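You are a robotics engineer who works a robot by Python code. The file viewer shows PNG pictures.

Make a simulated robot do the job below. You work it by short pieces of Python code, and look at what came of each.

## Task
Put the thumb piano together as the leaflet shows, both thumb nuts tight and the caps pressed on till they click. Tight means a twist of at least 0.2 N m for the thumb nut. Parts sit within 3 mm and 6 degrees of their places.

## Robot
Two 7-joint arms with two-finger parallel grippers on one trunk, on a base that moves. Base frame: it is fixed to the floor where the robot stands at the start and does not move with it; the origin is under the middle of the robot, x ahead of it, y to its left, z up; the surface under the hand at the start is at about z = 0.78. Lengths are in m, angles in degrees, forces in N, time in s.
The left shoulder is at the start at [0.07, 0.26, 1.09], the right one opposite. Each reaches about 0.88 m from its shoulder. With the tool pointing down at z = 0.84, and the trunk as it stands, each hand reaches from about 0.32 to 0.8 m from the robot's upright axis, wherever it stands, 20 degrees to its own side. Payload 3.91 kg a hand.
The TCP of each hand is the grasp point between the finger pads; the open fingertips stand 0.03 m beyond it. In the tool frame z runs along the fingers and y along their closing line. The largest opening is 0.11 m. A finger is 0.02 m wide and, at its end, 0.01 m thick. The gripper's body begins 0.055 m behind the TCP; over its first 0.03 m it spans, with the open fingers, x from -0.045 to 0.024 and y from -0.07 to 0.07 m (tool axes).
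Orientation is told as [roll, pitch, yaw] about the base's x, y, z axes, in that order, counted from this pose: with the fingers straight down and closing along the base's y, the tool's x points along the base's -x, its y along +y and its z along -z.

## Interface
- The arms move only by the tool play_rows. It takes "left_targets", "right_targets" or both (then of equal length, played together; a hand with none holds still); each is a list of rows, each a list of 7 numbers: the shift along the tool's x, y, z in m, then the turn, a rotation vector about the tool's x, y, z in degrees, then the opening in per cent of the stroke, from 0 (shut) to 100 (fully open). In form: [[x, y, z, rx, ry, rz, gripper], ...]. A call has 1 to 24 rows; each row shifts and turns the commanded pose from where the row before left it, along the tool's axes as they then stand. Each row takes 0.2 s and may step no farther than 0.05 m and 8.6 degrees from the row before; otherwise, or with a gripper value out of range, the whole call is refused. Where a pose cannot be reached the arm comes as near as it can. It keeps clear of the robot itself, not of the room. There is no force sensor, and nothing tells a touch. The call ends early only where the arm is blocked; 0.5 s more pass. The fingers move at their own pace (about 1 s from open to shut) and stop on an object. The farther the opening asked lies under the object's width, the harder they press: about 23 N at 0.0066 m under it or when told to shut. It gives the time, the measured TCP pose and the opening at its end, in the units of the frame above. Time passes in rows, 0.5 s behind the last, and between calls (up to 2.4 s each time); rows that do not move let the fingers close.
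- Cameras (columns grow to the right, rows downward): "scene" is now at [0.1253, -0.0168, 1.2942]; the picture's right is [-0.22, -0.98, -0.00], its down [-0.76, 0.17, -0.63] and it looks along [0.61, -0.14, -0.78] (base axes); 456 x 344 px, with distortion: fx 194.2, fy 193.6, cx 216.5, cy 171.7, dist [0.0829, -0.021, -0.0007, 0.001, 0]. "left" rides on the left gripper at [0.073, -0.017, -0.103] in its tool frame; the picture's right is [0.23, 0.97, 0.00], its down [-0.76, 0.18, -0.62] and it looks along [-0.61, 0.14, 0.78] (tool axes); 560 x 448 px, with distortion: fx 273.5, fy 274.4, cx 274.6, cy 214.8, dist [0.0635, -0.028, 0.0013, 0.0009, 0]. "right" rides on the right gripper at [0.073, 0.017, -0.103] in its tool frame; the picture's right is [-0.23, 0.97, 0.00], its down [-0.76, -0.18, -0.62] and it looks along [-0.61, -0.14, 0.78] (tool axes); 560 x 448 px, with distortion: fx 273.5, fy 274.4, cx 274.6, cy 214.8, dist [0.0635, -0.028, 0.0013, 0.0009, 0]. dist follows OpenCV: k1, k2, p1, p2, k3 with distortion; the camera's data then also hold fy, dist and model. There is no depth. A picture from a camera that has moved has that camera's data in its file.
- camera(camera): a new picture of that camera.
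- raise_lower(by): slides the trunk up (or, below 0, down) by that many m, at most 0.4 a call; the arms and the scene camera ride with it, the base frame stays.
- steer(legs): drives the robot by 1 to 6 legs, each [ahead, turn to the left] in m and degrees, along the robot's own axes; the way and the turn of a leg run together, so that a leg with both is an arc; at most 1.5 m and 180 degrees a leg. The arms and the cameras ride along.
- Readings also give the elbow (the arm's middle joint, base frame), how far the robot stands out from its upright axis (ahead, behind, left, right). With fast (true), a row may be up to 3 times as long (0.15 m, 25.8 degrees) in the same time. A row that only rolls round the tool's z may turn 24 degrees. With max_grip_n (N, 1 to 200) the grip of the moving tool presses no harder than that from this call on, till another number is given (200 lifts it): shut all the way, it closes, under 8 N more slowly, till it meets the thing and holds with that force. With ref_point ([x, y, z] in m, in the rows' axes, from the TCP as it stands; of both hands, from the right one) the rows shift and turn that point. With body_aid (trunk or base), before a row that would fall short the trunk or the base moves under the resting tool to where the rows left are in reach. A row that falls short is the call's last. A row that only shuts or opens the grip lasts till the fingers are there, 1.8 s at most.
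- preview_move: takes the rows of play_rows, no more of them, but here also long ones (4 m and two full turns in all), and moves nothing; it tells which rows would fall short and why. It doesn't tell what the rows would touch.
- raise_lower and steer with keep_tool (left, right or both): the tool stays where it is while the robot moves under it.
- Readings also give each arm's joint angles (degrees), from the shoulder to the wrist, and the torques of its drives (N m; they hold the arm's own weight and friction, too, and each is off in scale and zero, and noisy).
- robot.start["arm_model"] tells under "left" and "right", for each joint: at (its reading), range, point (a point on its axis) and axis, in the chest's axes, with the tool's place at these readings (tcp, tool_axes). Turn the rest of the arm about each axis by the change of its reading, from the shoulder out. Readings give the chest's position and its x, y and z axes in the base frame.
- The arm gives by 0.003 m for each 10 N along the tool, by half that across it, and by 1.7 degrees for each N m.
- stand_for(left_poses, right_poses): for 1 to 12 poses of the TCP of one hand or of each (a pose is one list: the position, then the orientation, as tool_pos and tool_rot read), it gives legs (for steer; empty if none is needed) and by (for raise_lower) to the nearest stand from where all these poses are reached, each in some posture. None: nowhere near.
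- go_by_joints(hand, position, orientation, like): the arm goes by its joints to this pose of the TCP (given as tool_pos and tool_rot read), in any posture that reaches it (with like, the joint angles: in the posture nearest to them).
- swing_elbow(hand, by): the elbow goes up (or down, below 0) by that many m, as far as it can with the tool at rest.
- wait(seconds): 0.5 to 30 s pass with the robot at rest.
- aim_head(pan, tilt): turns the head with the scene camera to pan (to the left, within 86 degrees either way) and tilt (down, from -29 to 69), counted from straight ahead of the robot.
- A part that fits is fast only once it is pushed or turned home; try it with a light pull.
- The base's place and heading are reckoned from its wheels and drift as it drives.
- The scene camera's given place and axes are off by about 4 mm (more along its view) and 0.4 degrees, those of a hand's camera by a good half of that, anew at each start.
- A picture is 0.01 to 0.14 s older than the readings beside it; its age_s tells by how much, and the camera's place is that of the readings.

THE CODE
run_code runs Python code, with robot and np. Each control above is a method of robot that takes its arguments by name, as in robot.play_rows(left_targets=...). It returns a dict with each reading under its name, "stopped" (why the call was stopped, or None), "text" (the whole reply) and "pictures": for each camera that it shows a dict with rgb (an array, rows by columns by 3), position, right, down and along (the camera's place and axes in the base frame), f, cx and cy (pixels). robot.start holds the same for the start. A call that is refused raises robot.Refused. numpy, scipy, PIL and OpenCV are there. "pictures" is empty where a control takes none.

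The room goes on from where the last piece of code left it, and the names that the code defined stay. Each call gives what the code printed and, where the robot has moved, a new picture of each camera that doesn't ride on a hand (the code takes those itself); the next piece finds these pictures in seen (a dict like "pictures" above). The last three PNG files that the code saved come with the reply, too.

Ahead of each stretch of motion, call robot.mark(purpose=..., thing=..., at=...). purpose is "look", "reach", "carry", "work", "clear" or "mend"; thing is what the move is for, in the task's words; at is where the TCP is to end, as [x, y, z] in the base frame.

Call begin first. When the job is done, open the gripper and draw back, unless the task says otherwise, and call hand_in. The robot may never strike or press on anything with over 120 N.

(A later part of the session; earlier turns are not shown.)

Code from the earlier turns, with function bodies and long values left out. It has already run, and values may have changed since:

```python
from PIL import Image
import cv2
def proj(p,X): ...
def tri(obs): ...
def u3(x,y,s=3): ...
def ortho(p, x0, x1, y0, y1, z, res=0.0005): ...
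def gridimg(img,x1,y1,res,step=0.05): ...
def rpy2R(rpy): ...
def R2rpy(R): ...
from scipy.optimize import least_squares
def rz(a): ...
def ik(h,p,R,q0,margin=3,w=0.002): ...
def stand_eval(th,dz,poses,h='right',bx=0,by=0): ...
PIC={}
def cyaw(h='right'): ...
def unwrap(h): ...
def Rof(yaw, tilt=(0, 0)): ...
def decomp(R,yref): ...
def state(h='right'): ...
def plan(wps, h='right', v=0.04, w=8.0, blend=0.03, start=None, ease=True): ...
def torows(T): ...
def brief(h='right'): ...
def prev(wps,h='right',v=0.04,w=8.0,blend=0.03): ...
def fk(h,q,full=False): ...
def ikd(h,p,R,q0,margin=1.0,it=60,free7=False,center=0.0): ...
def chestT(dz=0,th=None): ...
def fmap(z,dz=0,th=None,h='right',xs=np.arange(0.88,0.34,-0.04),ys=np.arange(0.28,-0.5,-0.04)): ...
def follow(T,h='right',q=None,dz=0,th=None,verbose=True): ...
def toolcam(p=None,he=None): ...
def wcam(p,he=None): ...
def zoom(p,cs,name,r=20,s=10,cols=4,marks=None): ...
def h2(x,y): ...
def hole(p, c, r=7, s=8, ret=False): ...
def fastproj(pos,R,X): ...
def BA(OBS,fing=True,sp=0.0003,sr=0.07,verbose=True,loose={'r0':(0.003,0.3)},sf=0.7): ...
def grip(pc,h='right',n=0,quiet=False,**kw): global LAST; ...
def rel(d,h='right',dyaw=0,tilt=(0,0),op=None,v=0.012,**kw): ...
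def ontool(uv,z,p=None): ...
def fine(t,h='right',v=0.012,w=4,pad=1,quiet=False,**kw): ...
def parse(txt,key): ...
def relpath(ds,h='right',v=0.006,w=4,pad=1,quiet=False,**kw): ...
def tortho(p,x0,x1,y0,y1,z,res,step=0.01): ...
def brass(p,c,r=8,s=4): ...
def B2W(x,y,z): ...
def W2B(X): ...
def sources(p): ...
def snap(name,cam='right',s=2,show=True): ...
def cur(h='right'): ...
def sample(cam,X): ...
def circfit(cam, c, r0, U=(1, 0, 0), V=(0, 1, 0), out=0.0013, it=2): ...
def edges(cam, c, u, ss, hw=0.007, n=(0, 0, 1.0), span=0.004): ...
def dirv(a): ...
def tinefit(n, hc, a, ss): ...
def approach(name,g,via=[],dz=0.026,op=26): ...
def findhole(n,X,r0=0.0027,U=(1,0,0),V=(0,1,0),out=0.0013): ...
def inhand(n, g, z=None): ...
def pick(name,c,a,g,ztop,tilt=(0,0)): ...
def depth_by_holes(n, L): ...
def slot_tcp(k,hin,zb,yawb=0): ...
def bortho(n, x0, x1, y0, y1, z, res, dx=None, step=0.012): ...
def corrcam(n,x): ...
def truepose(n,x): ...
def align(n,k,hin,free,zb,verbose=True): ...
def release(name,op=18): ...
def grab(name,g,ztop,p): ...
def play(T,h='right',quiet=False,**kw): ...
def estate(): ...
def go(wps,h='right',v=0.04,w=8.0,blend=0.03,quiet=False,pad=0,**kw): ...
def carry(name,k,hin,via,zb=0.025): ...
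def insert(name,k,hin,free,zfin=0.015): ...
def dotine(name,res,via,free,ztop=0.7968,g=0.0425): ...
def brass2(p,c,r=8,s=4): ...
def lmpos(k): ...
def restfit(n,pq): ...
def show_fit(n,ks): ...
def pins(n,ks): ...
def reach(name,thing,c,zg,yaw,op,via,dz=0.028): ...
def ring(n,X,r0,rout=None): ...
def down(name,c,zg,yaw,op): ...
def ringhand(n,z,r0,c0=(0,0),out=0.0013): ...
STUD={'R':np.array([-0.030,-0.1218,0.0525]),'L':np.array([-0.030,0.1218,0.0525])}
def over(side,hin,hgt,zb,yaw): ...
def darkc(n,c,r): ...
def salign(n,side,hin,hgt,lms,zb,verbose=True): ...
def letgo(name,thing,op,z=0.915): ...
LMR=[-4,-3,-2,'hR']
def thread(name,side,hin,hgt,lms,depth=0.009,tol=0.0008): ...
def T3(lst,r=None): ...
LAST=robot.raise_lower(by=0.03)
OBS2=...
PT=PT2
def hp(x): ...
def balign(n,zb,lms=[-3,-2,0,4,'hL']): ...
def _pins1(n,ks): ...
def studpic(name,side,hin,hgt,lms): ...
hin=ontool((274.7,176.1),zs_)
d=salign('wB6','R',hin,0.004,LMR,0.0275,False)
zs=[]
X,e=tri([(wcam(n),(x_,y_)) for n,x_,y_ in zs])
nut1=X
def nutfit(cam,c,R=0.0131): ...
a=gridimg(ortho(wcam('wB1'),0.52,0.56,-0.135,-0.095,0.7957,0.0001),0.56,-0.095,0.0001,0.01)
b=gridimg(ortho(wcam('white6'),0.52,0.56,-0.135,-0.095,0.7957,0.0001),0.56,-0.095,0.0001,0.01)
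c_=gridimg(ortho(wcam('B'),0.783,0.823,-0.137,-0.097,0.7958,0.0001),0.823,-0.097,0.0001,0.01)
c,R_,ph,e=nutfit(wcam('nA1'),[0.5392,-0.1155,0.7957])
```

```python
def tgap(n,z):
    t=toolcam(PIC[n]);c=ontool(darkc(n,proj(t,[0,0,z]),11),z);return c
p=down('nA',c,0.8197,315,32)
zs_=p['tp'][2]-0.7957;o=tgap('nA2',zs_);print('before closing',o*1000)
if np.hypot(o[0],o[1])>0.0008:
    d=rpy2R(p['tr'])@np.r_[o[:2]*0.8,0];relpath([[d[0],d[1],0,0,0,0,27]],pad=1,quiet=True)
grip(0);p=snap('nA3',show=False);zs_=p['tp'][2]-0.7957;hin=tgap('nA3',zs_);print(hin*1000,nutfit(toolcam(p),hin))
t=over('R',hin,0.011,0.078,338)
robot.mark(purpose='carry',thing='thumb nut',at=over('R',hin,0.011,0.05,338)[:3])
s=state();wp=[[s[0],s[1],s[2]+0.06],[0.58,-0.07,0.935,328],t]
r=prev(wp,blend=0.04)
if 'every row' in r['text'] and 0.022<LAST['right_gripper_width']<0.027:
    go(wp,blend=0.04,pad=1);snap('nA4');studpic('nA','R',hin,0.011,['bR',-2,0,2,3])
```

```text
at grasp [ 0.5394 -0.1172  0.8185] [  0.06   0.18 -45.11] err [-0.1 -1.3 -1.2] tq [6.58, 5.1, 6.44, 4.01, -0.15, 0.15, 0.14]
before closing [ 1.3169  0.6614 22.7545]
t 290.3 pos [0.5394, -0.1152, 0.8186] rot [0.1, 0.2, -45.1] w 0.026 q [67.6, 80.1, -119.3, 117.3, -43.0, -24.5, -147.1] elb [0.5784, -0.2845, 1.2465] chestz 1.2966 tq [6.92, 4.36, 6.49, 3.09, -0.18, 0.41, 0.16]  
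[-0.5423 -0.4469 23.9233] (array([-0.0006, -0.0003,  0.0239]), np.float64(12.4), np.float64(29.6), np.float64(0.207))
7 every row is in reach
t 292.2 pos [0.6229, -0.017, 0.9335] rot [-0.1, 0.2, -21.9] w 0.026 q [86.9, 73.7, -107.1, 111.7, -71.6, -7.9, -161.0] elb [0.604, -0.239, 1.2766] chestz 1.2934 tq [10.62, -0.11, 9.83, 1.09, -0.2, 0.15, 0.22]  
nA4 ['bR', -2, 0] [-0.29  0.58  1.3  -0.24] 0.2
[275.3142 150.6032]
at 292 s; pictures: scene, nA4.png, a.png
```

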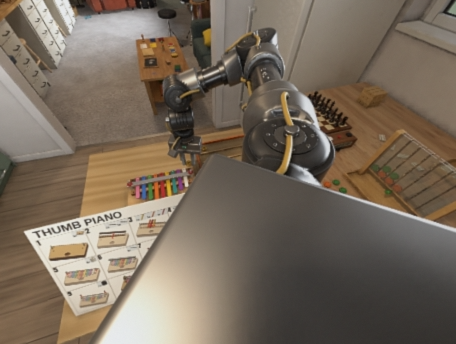

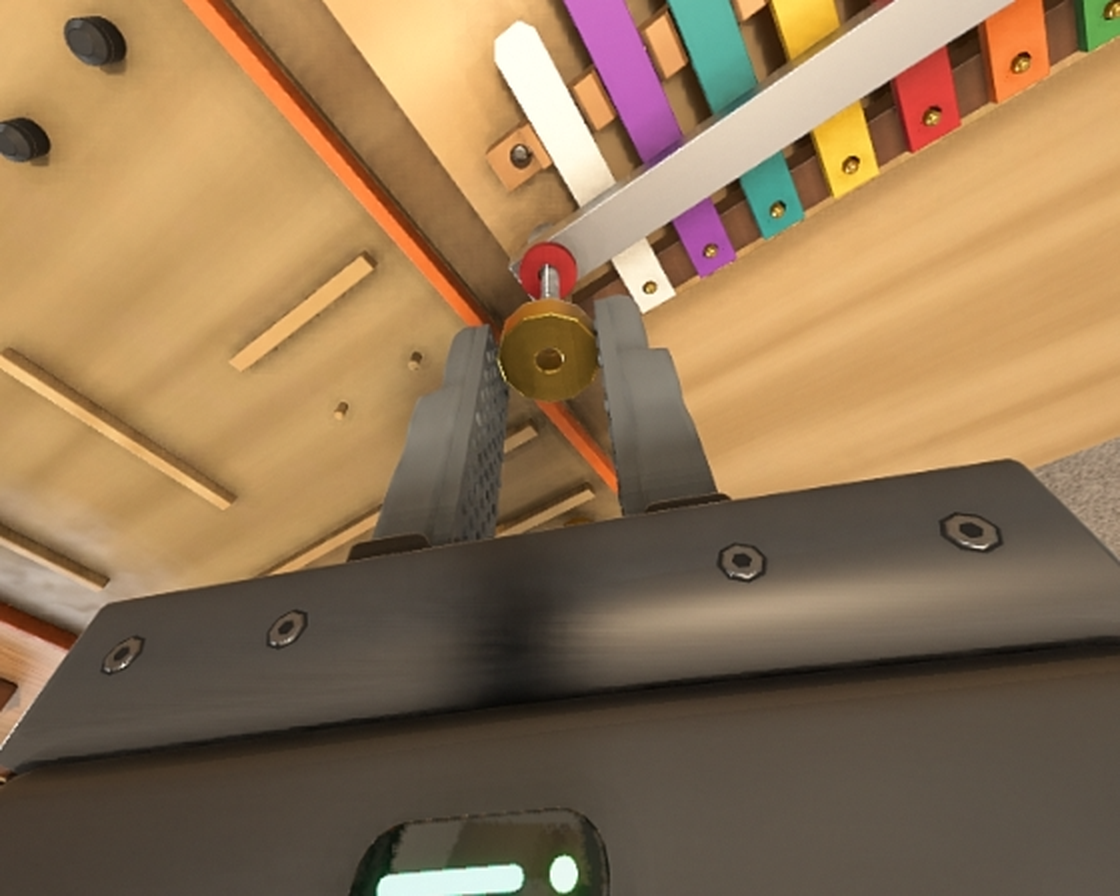

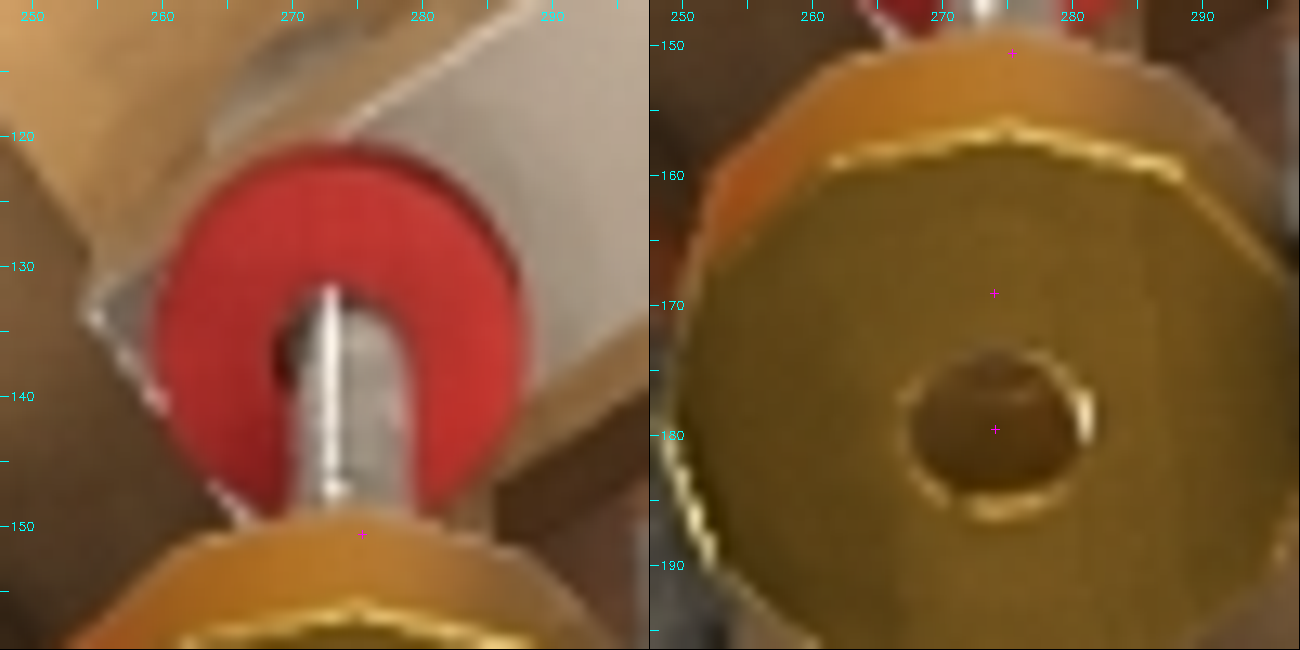

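```python
LMN=['bR',-3,-2,0]
def overlay(n,lms,side,name='a.png',box=(273,145),r=32,s=14,extra=None):
    x=show_fit(n,lms);w=corrcam(n,x);x0=box[0]-r;y0=box[1]-r
    im=np.array(Image.fromarray(PIC[n]['rgb']).crop((x0,y0,x0+2*r,y0+2*r)).resize((2*r*s,2*r*s),Image.BICUBIC))
    an=np.radians(np.arange(0,360,12))
    for rad,z,col in [(0.003,0.030,(0,255,255)),(0.0105,0.030,(0,255,0)),(0.003,0.0515,(0,255,255))]+(extra or []):
        uv=proj(w,[B2W(STUD[side][0]+rad*np.cos(a),STUD[side][1]+rad*np.sin(a),z) for a in an])
        for u in uv: cv2.circle(im,(int((u[0]-x0+.5)*s),int((u[1]-y0+.5)*s)),1,col,-1)
    Image.fromarray(im).save(name)
overlay('nA4',LMN,'R')
hin=nutfit(toolcam(PIC['nA4']),hin)[0];print(hin)
d=salign('nA4','R',hin,0.011,LMN,0.0545)
```

```text
nA4 ['bR', -3, -2, 0] [-0.18  0.64  1.23 -0.22] 0.24
[-0.0008 -0.0004  0.0239]
nA4 ['bR', -3, -2, 0] fit [-0.18  0.64  1.23 -0.22] rms 0.24 off [-1.8   0.45 27.22] zb 79.7 tilt [0.02 0.18] tq [10.62, -0.11, 9.83, 1.09, -0.2, 0.15, 0.22]
at 292 s; pictures: a.png
```

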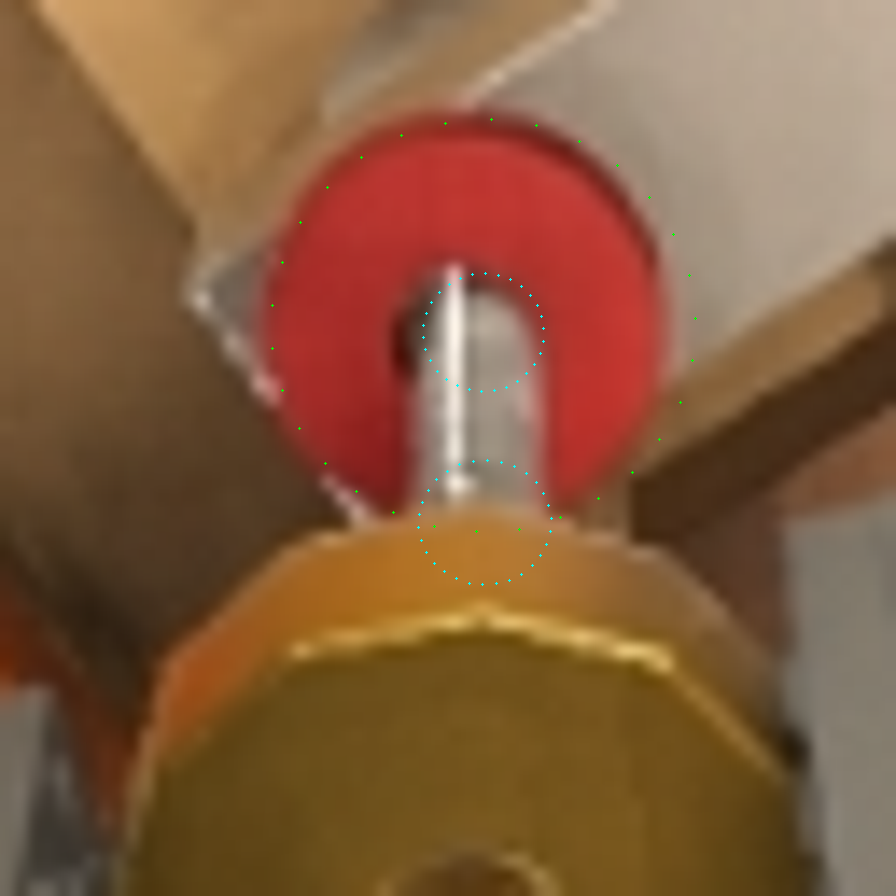

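```python
SR0=STUD['R'].copy();STUD['R'][:2]+=[0.0003,-0.0005]
d=salign('nA4','R',hin,0.011,LMN,0.056)
s=state();relpath([[d[0]*0.8,d[1]*0.8,d[2],0,-s[4]*.6,-s[5]*.6]],v=0.012,quiet=True)
snap('nA5',show=False);d=salign('nA5','R',hin,0.011,LMN,0.0545);show_fit('nA5',[-3,-2,0])
overlay('nA5',LMN,'R',box=(273,160))
```

```text
nA4 ['bR', -3, -2, 0] fit [-0.18  0.64  1.23 -0.22] rms 0.24 off [-2.1   0.95 27.22] zb 79.7 tilt [0.02 0.18] tq [10.62, -0.11, 9.83, 1.09, -0.2, 0.15, 0.22]
nA5 ['bR', -3, -2, 0] fit [-0.6   1.29  0.31 -0.2 ] rms 0.25 off [0.6  1.83 2.65] zb 55.2 tilt [0.07 0.11] tq [11.46, 0.12, 9.81, 1.26, -0.16, 0.29, 0.15]
nA5 [-3, -2, 0] [ 0.02  1.41 -0.31 -0.06] 0.08
nA5 ['bR', -3, -2, 0] [-0.6   1.29  0.31 -0.2 ] 0.25
at 293 s; pictures: scene, a.png
```

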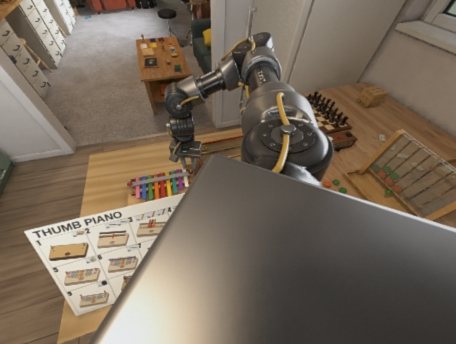

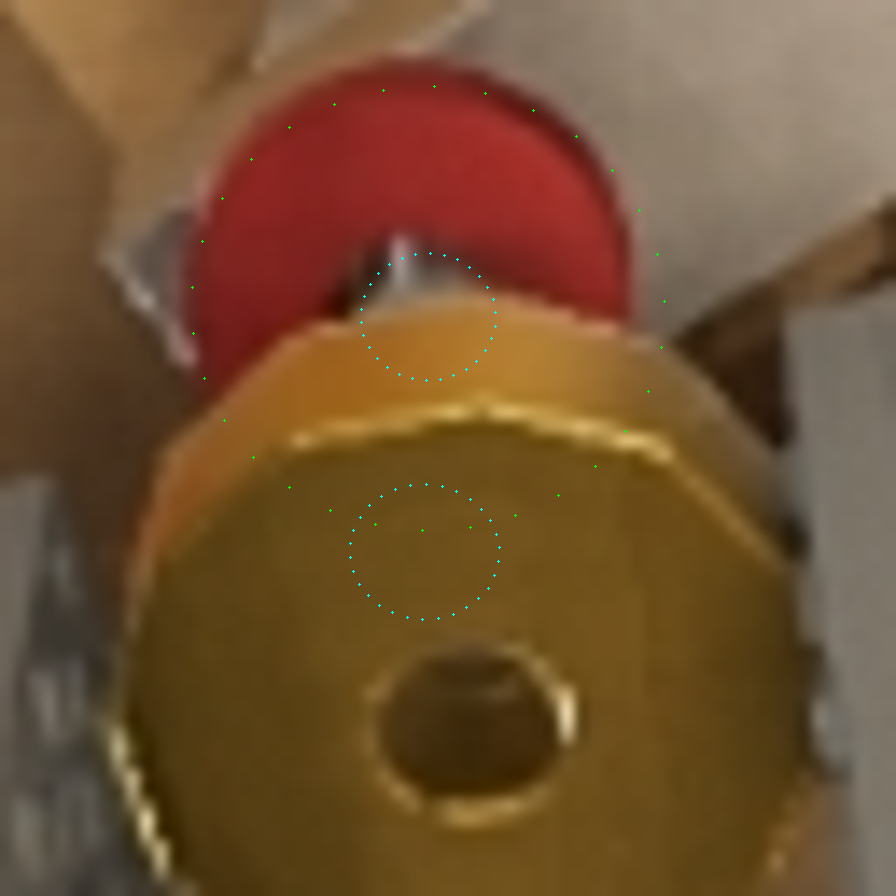

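```python
relpath([[d[0]*0.9,d[1]*0.9,-0.0008]],v=0.004,quiet=True)
snap('nA5b',show=False);d=salign('nA5b','R',hin,0.011,LMN,0.0545)
if np.hypot(d[0],d[1])<0.0012:
    relpath([[d[0]*0.8,d[1]*0.8,-0.0005],[d[0]*0.8,d[1]*0.8,d[2]-0.005]],v=0.002,quiet=True)
    snap('nA6',show=False);d=salign('nA6','R',hin,0.011,LMN,0.0495);print(nutfit(toolcam(PIC['nA6']),hin))
    overlay('nA6',LMN,'R',box=(273,165))
```

```text
nA5b ['bR', -3, -2, 0] fit [-1.19  0.7   0.27 -0.22] rms 0.23 off [ 0.22 -0.28  2.35] zb 54.9 tilt [0.08 0.16] tq [11.17, 0.08, 9.86, 0.65, -0.21, 0.32, 0.11]
nA6 ['bR', -3, -2, 0] fit [-0.9   0.19  0.5  -0.21] rms 0.27 off [ 0.2  -0.75 -4.16] zb 48.3 tilt [0.09 0.17] tq [10.83, 0.88, 10.24, 1.11, -0.27, 0.14, 0.15]
(array([-0.0008, -0.0004,  0.0239]), np.float64(12.48), np.float64(1.2), np.float64(0.265))
nA6 ['bR', -3, -2, 0] [-0.9   0.19  0.5  -0.21] 0.27
at 295 s; pictures: scene, a.png
```

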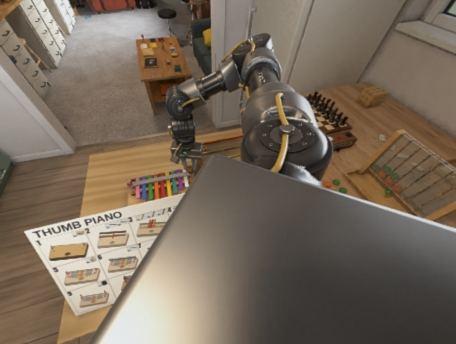

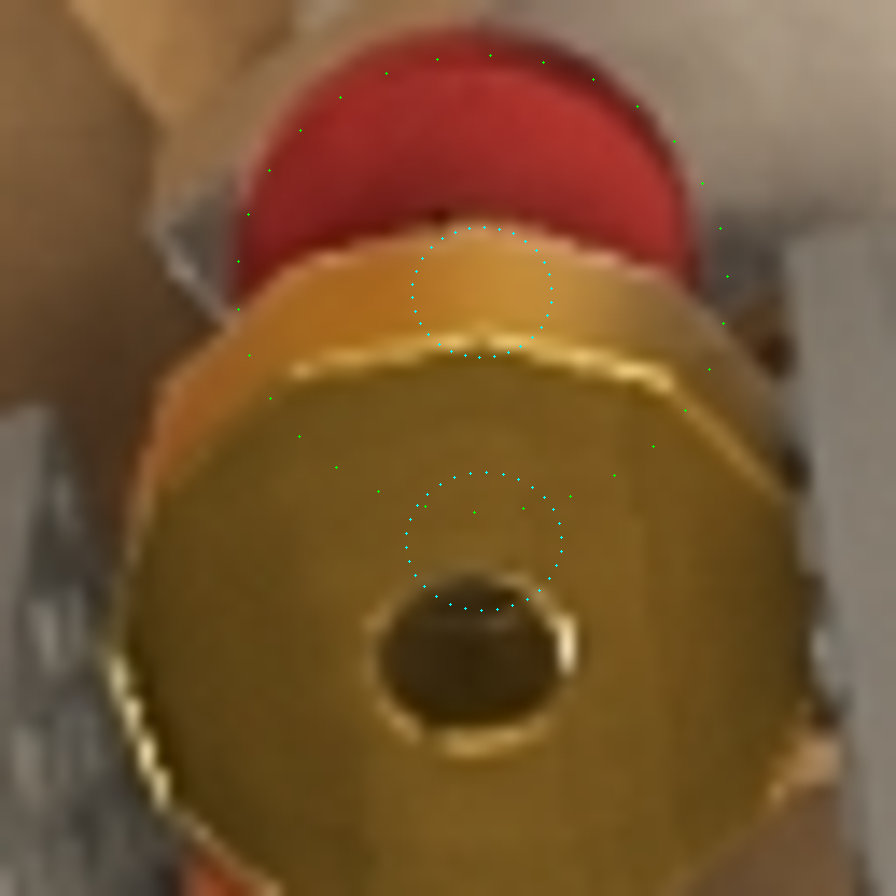

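```python
def nz(n,side,hin,lms):
    x,e=restfit(n,pins(n,lms));tp,R=truepose(n,x);b=W2B(tp+R@(hin+[0,0,0.011]));raw=W2B(PIC[n]['tp']+R@(hin+[0,0,0.011]))
    return b,raw
zc=0.0478;k=0
while zc>0.0315:
    step=min(0.004,zc-0.031)
    relpath([[0,0.0003 if k==0 else 0,-step]],v=0.003,quiet=True);zc-=step;k+=1;n='nA7%d'%k;snap(n,show=False)
    b,raw=nz(n,'R',hin,LMN);print('cmd %.1f'%(zc*1000),((b-[*STUD['R'][:2],0])*1000).round(2),'raw z %.1f'%(raw[2]*1000),LAST['right_joint torques'],(tgap(n,hin[2])*1000).round(2))
    if (b[2]+raw[2])/2-zc>0.0013: break
overlay(n,LMN,'R',box=(273,165))
```

```text
cmd 43.8 [-0.13 -0.56 44.62] raw z 43.9 [10.9, -0.04, 9.63, 2.03, -0.17, 0.2, 0.15] [-0.53 -0.47 23.92]
cmd 39.8 [ 0.37 -0.45 41.23] raw z 41.1 [10.68, 1.06, 9.66, 1.51, -0.17, 0.18, 0.16] [-0.43 -0.45 23.92]
nA72 ['bR', -3, -2, 0] [-0.73  1.06  0.14 -0.21] 0.25
at 297 s; pictures: scene, a.png
```

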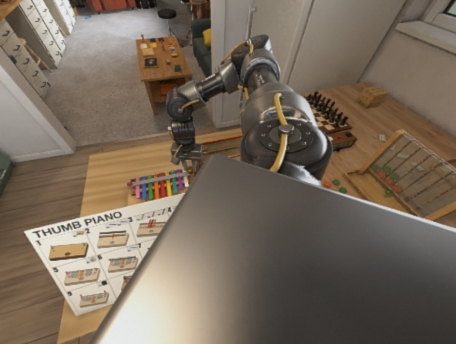

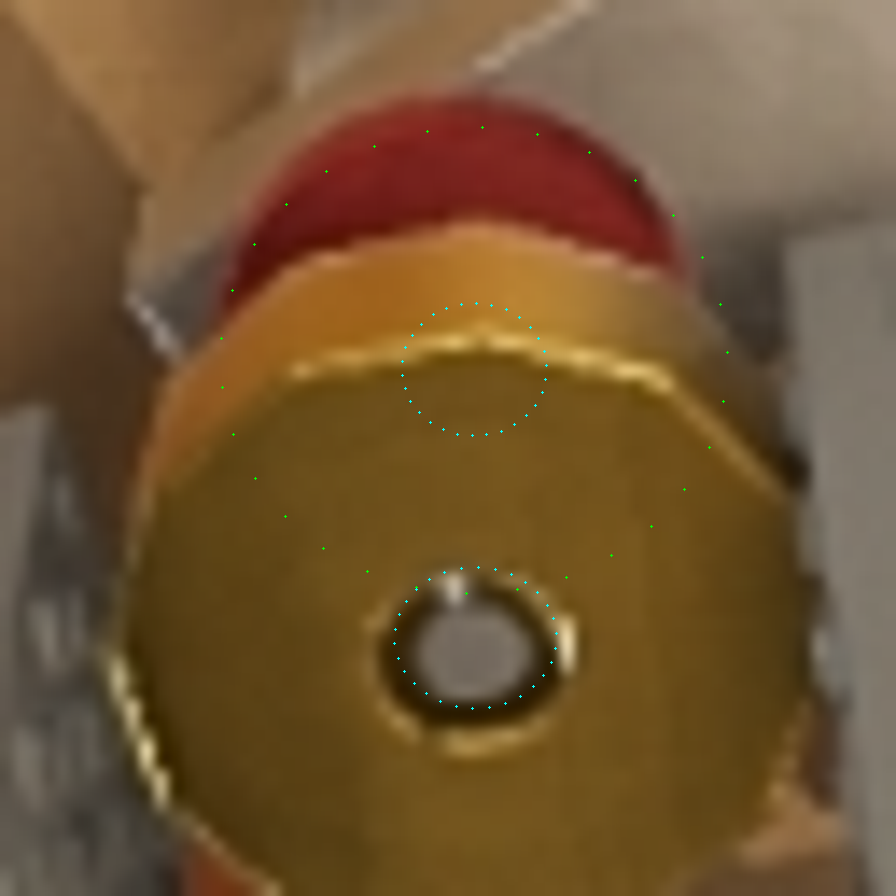

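```python
zc=0.0406
while zc>0.0315:
    step=min(0.0035,zc-0.031)
    relpath([[0,0,-step]],v=0.003,quiet=True);zc-=step;k+=1;n='nA7%d'%k;snap(n,show=False)
    b,raw=nz(n,'R',hin,LMN);print('cmd %.1f'%(zc*1000),((b-[*STUD['R'][:2],0])*1000).round(2),'raw z %.1f'%(raw[2]*1000),LAST['right_joint torques'])
    if (b[2]+raw[2])/2-zc>0.0015: break
overlay(n,LMN,'R',box=(273,165));print(nutfit(toolcam(PIC[n]),hin))
```

```text
cmd 37.1 [-0.02 -0.36 37.79] raw z 37.7 [11.47, 0.61, 10.16, 1.96, -0.14, 0.32, 0.14]
cmd 33.6 [ 0.11 -0.1  34.09] raw z 33.4 [10.49, 0.71, 9.48, 1.05, 0.0, 0.07, 0.15]
cmd 31.0 [ 0.1  -0.15 34.13] raw z 33.3 [8.69, 0.86, 7.8, 2.14, -0.28, 0.26, 0.17]
nA75 ['bR', -3, -2, 0] [-1.04  0.63  0.87 -0.31] 0.3
(array([-0.0006, -0.0005,  0.0239]), np.float64(12.4), np.float64(28.7), np.float64(0.256))
at 300 s; pictures: scene, a.png
```

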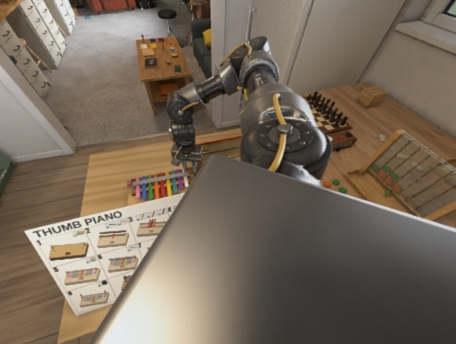

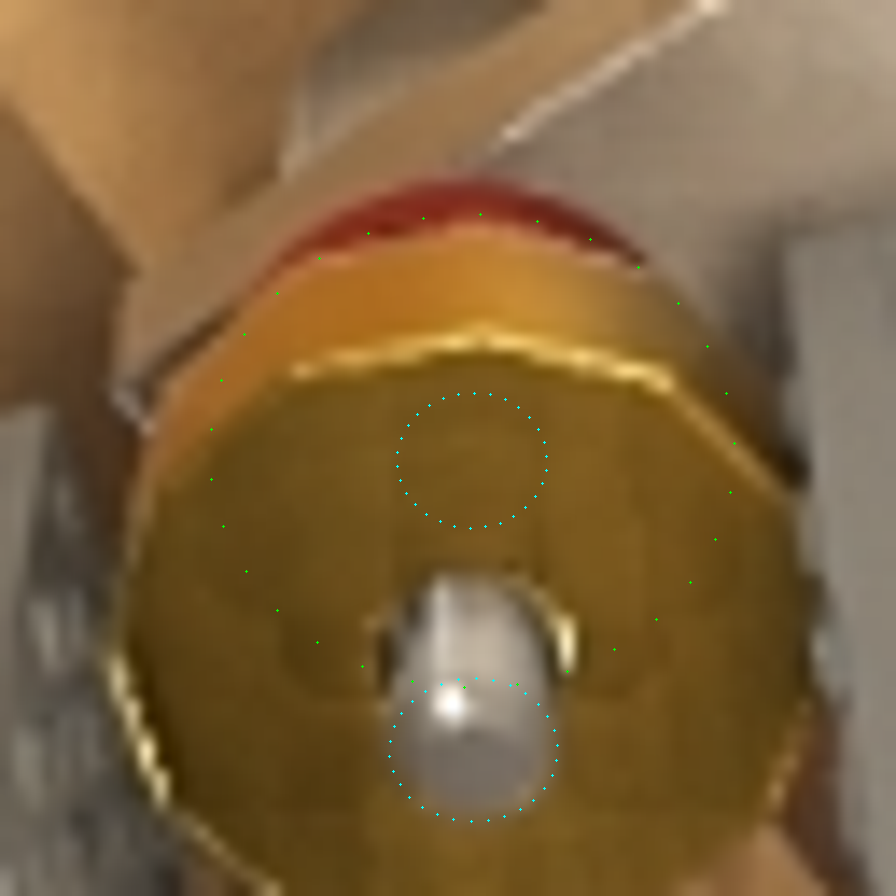

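```python
print(state(), estate())
print({k:(v if k not in('text','pictures') else '...') for k,v in LAST.items()})
p=snap('nA8')
```

```text
[  0.6266  -0.018    0.8884 338.0737   0.0734   0.0995   0.    ] [  0.6262  -0.0183   0.8868 338.0926  -0.0044   0.1628   0.    ]
{'stopped': None, 'text': '...', 'time': 299.6, 'left_tool_pos': [0.3146, 0.5489, 1.2973], 'left_tool_rot': [0.0, 0.0, 50.4], 'left_gripper_width': 0.1099, 'left_joint angles': [127.5, -11.2, -143.4, 43.0, -83.3, 67.6, 128.9], 'left_joint torques': [28.49, 6.18, 3.58, -2.63, -0.12, -0.12, -0.14], 'left_elbow': [0.1116, 0.3962, 1.4973], 'right_tool_pos': [0.6264, -0.018, 0.8881], 'right_tool_rot': [0.0, 0.1, -21.9], 'right_gripper_width': 0.026, 'right_joint angles': [80.3, 71.7, -108.5, 106.7, -64.0, -10.5, -164.8], 'right_joint torques': [8.69, 0.86, 7.8, 2.14, -0.28, 0.26, 0.17], 'right_elbow': [0.6053, -0.2265, 1.2578], "right joints allow a turn about the tool's z of": [340.0, -10.0], 'trunk travel left (down, up)': [-0.805, 0.135], 'robot x, y, heading': [0.0004, -0.0023, 50.6], 'stands out': [0.678, 0.284, 0.327, 0.683], 'chest position': [-0.0004, 0.0005, 1.294], 'chest axes': [[0.6392, 0.769, 0.0003], [-0.769, 0.6392, -0.0005], [-0.0006, 0.0001, 1.0]], 'head pan, tilt': [-66.1, 51.9], 'pictures': '...'}
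at 300 s; pictures: nA8.png
```

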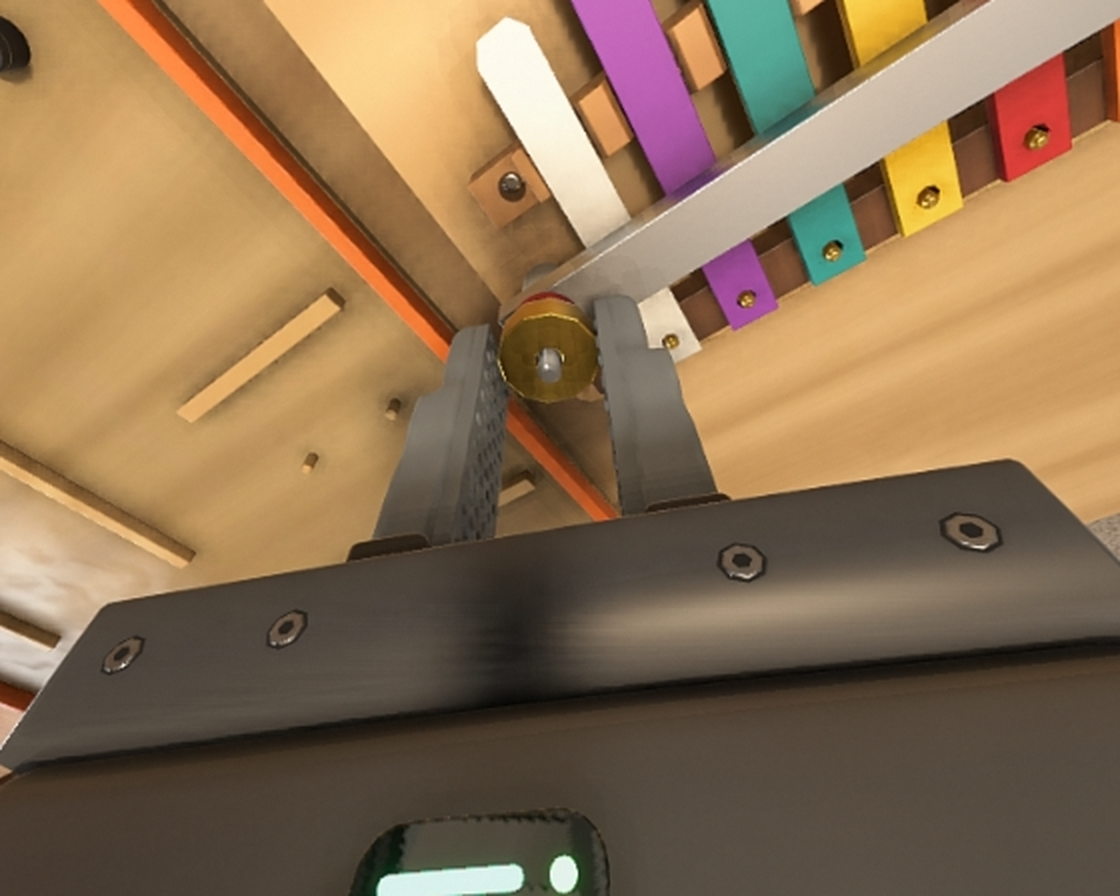

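```python
print(hin)
def screw(dy,dz,ecc,w=8.0,pad=1):
    s=state();n=max(1,int(np.ceil(abs(dy)/w)))
    R0=Rof(s[3],s[4:6]);c=s[:3]+R0@ecc;T=[]
    for i in range(n+1):
        t=s.copy();t[3]=s[3]+dy*i/n;t[:3]=c+[0,0,dz*i/n]-Rof(t[3],s[4:6])@ecc;T.append(t)
    T=np.array(T+[T[-1]]*pad)
    ok=play(T,'right',True);print('screw',ok,state().round(4),'w',LAST['right_gripper_width'],'tq',LAST['right_joint torques'],'j7',LAST['right_joint angles'][6],LAST['stopped'])
    return ok
ECC=np.array([-0.0007,-0.0002,0.0])
robot.mark(purpose='work',thing='thumb nut',at=[0.626,-0.018,0.8845])
screw(-88,0,ECC)
p=snap('nA9')
print(nz('nA9','R',hin,LMR), nz('nA8','R',hin,LMN))
```

```text
[-0.0008 -0.0004  0.0239]
screw True [  0.6263  -0.0178   0.8878 250.1005  -0.2902  -0.214    0.    ] w 0.026 tq [9.59, 2.14, 9.72, 0.99, 0.59, 0.06, 0.08] j7 -77.3 None
(array([-0.0302, -0.1222,  0.0326]), array([-0.0301, -0.1223,  0.0329])) (array([-0.0297, -0.1219,  0.0341]), array([-0.0286, -0.1225,  0.0333]))
at 303 s; pictures: scene, nA9.png
```

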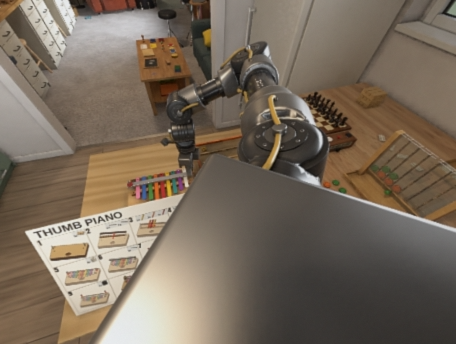

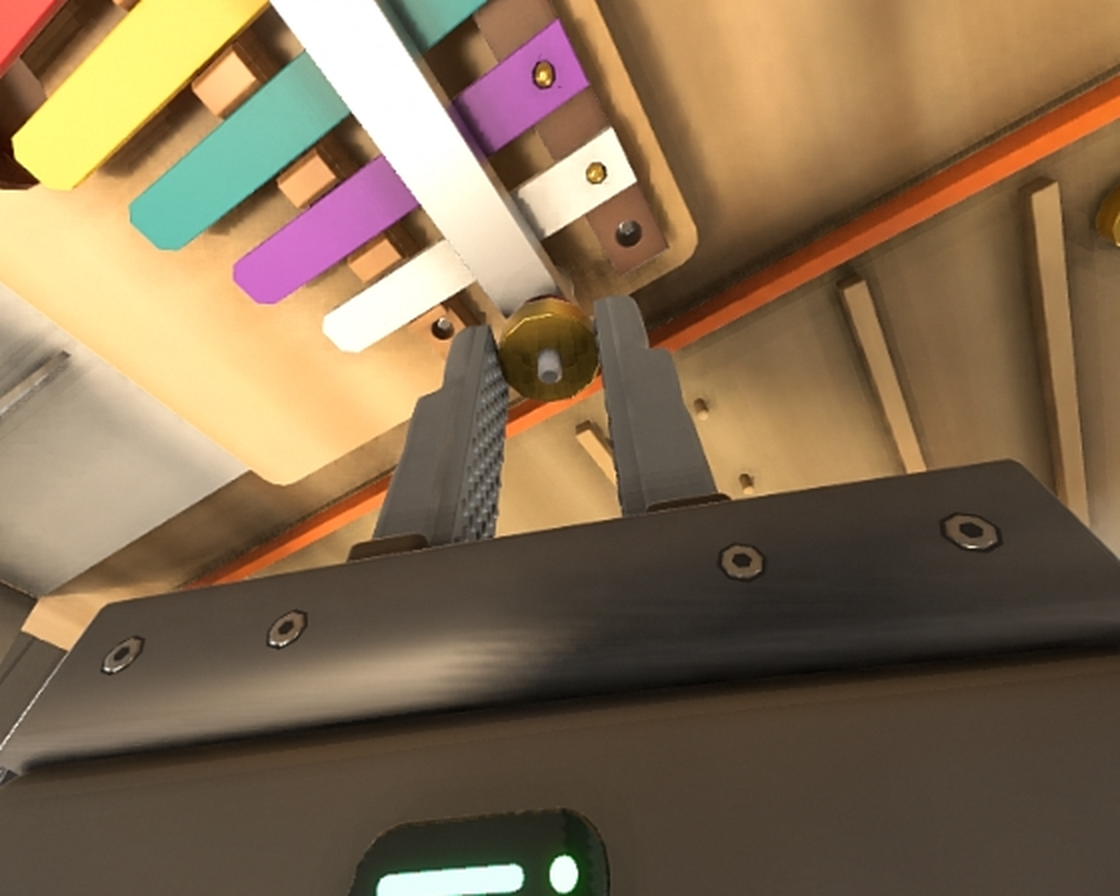

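```python
screw(-96,-0.0012,ECC)
p=snap('nA10')
print(nz('nA10','R',hin,LMR))
zoom('nA10',[(273,170)],'a.png',r=45,s=8)
```

```text
screw True [  0.6249  -0.0174   0.8887 154.       0.0877   0.1798   0.    ] w 0.026 tq [9.22, 4.59, 7.77, 0.86, -0.38, -0.14, 0.12] j7 17.6 None
(array([-0.0302, -0.1214,  0.0333]), array([-0.0298, -0.1212,  0.0334]))
at 306 s; pictures: scene, nA10.png, a.png
```

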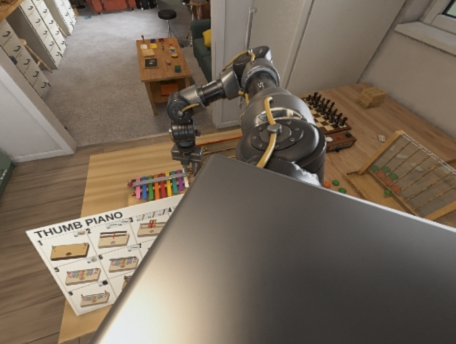

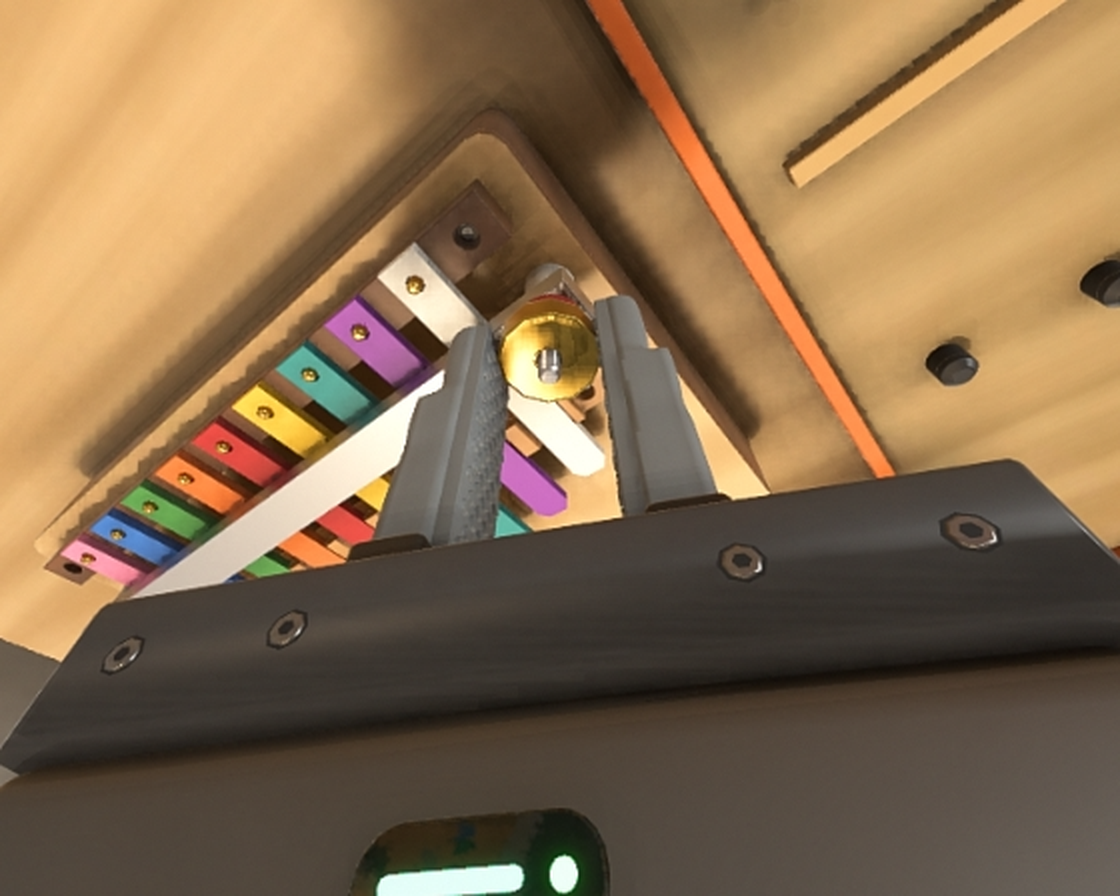

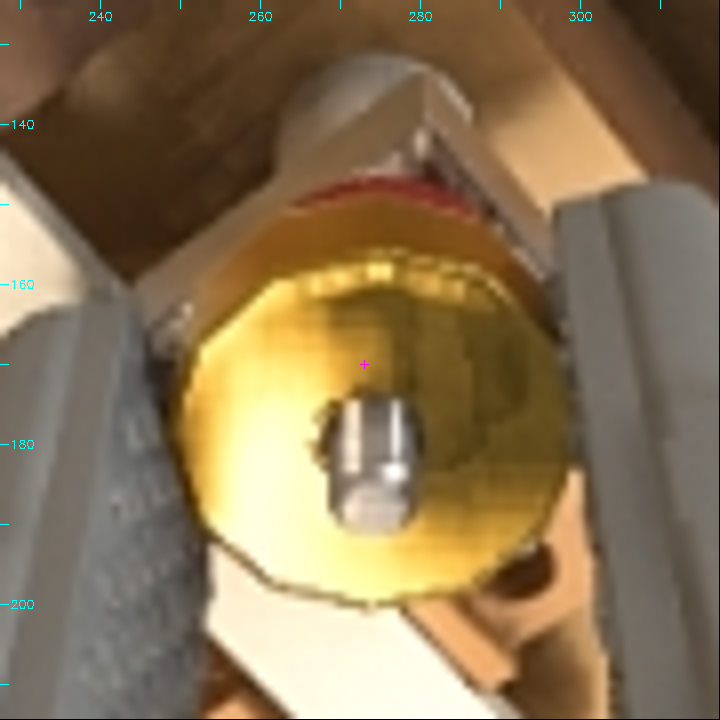

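```python
from PIL import Image
import cv2
names=[n for n in PIC if n.startswith('nA')];print(names)
def crop(n,c=(273,170),r=36,s=9):
    im=PIC[n]['rgb'][c[1]-r:c[1]+r,c[0]-r:c[0]+r]
    return cv2.resize(im,None,fx=s,fy=s,interpolation=cv2.INTER_CUBIC)
ims=[crop(n,r=30,s=8) for n in ['nA6','nA7','nA8','nA9','nA10'] if n in PIC]
while len(ims)<6: ims.append(np.zeros_like(ims[0]))
Image.fromarray(np.vstack([np.hstack(ims[:3]),np.hstack(ims[3:6])])).save('a.png')
for z in [0.0239,0.02,0.018,0.016,0.014,0.012]: print(z,proj(toolcam(),np.r_[hin[:2],z]))
```

```text
['nA1', 'nA2', 'nA3', 'nA4', 'nA5', 'nA5b', 'nA6', 'nA71', 'nA72', 'nA73', 'nA74', 'nA75', 'nA8', 'nA9', 'nA10']
0.0239 [274.1654 179.8551]
0.02 [274.1798 183.8825]
0.018 [274.1874 186.0165]
0.016 [274.1952 188.1992]
0.014 [274.2033 190.4324]
0.012 [274.2116 192.7179]
at 306 s; pictures: a.png
```

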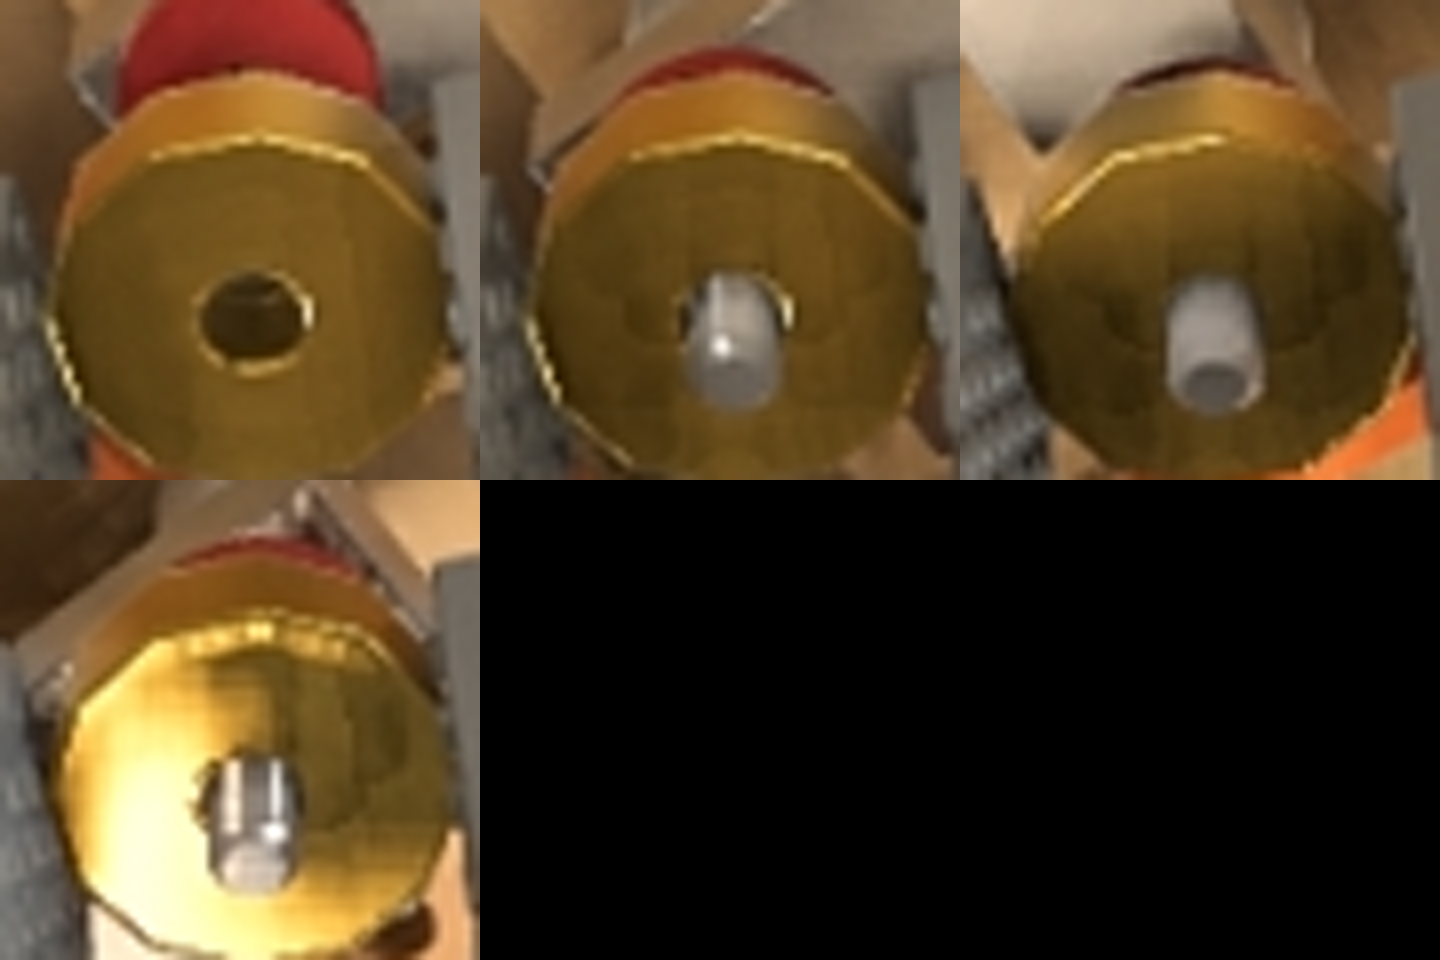

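```python
screw(-72,-0.0003,ECC)
p=snap('nA11',show=False)
print(nz('nA11','R',hin,LMR))
ims=[crop(n,r=30,s=8) for n in ['nA8','nA9','nA10','nA11'] if n in PIC]
Image.fromarray(np.vstack([np.hstack(ims[:2]),np.hstack(ims[2:4])])).save('a.png')
```

```text
screw True [ 0.6249 -0.0174  0.8884 82.0003  0.2259  0.1702  0.    ] w 0.026 tq [8.42, 4.48, 7.79, 0.72, -0.4, -0.41, 0.19] j7 89.8 None
(array([-0.0294, -0.1206,  0.0325]), array([-0.0292, -0.1211,  0.033 ]))
at 308 s; pictures: scene, a.png
```

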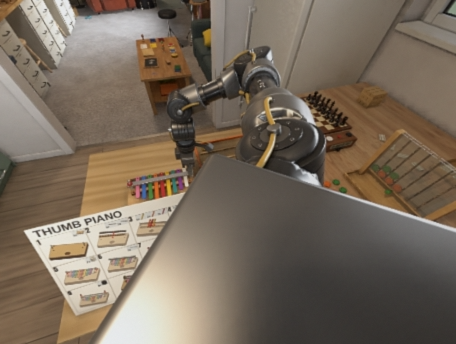

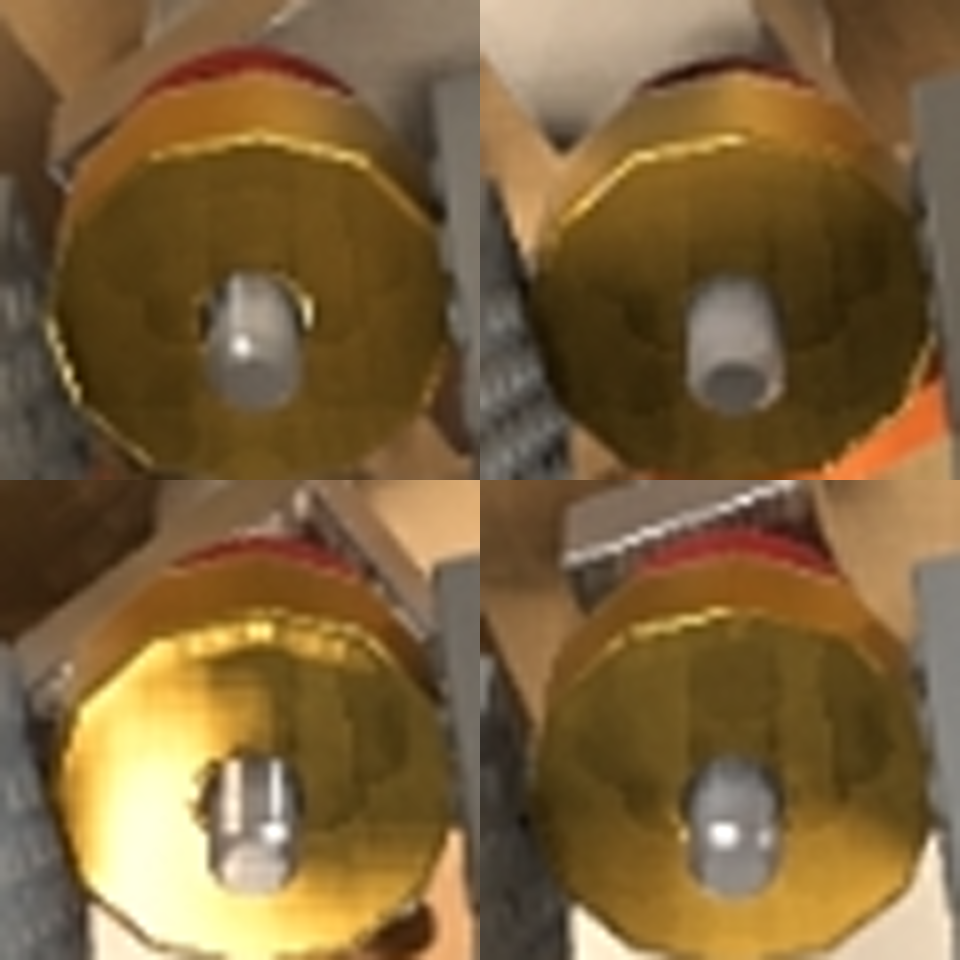

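```python
screw(-76,-0.0002,ECC)
p=snap('nA12')
print(nz('nA12','R',hin,[-3,-2,0,'bR']))
ims=[crop(n,r=30,s=8) for n in ['nA8','nA10','nA11','nA12'] if n in PIC]
Image.fromarray(np.vstack([np.hstack(ims[:2]),np.hstack(ims[2:4])])).save('a.png')
print(LAST["right joints allow a turn about the tool's z of"],LAST['right_joint angles'])
```

```text
screw True [ 0.6258 -0.0181  0.8874  6.2002  0.2096 -0.0778  0.    ] w 0.026 tq [8.6, 4.85, 7.26, 1.2, -0.64, 0.12, 0.16] j7 165.5 None
(array([-0.0296, -0.1218,  0.0327]), array([-0.0286, -0.1223,  0.033 ]))
[0.0, -340.0] [65.7, 72.4, -89.1, 106.1, -70.1, -13.1, 165.5]
at 311 s; pictures: scene, nA12.png, a.png
```

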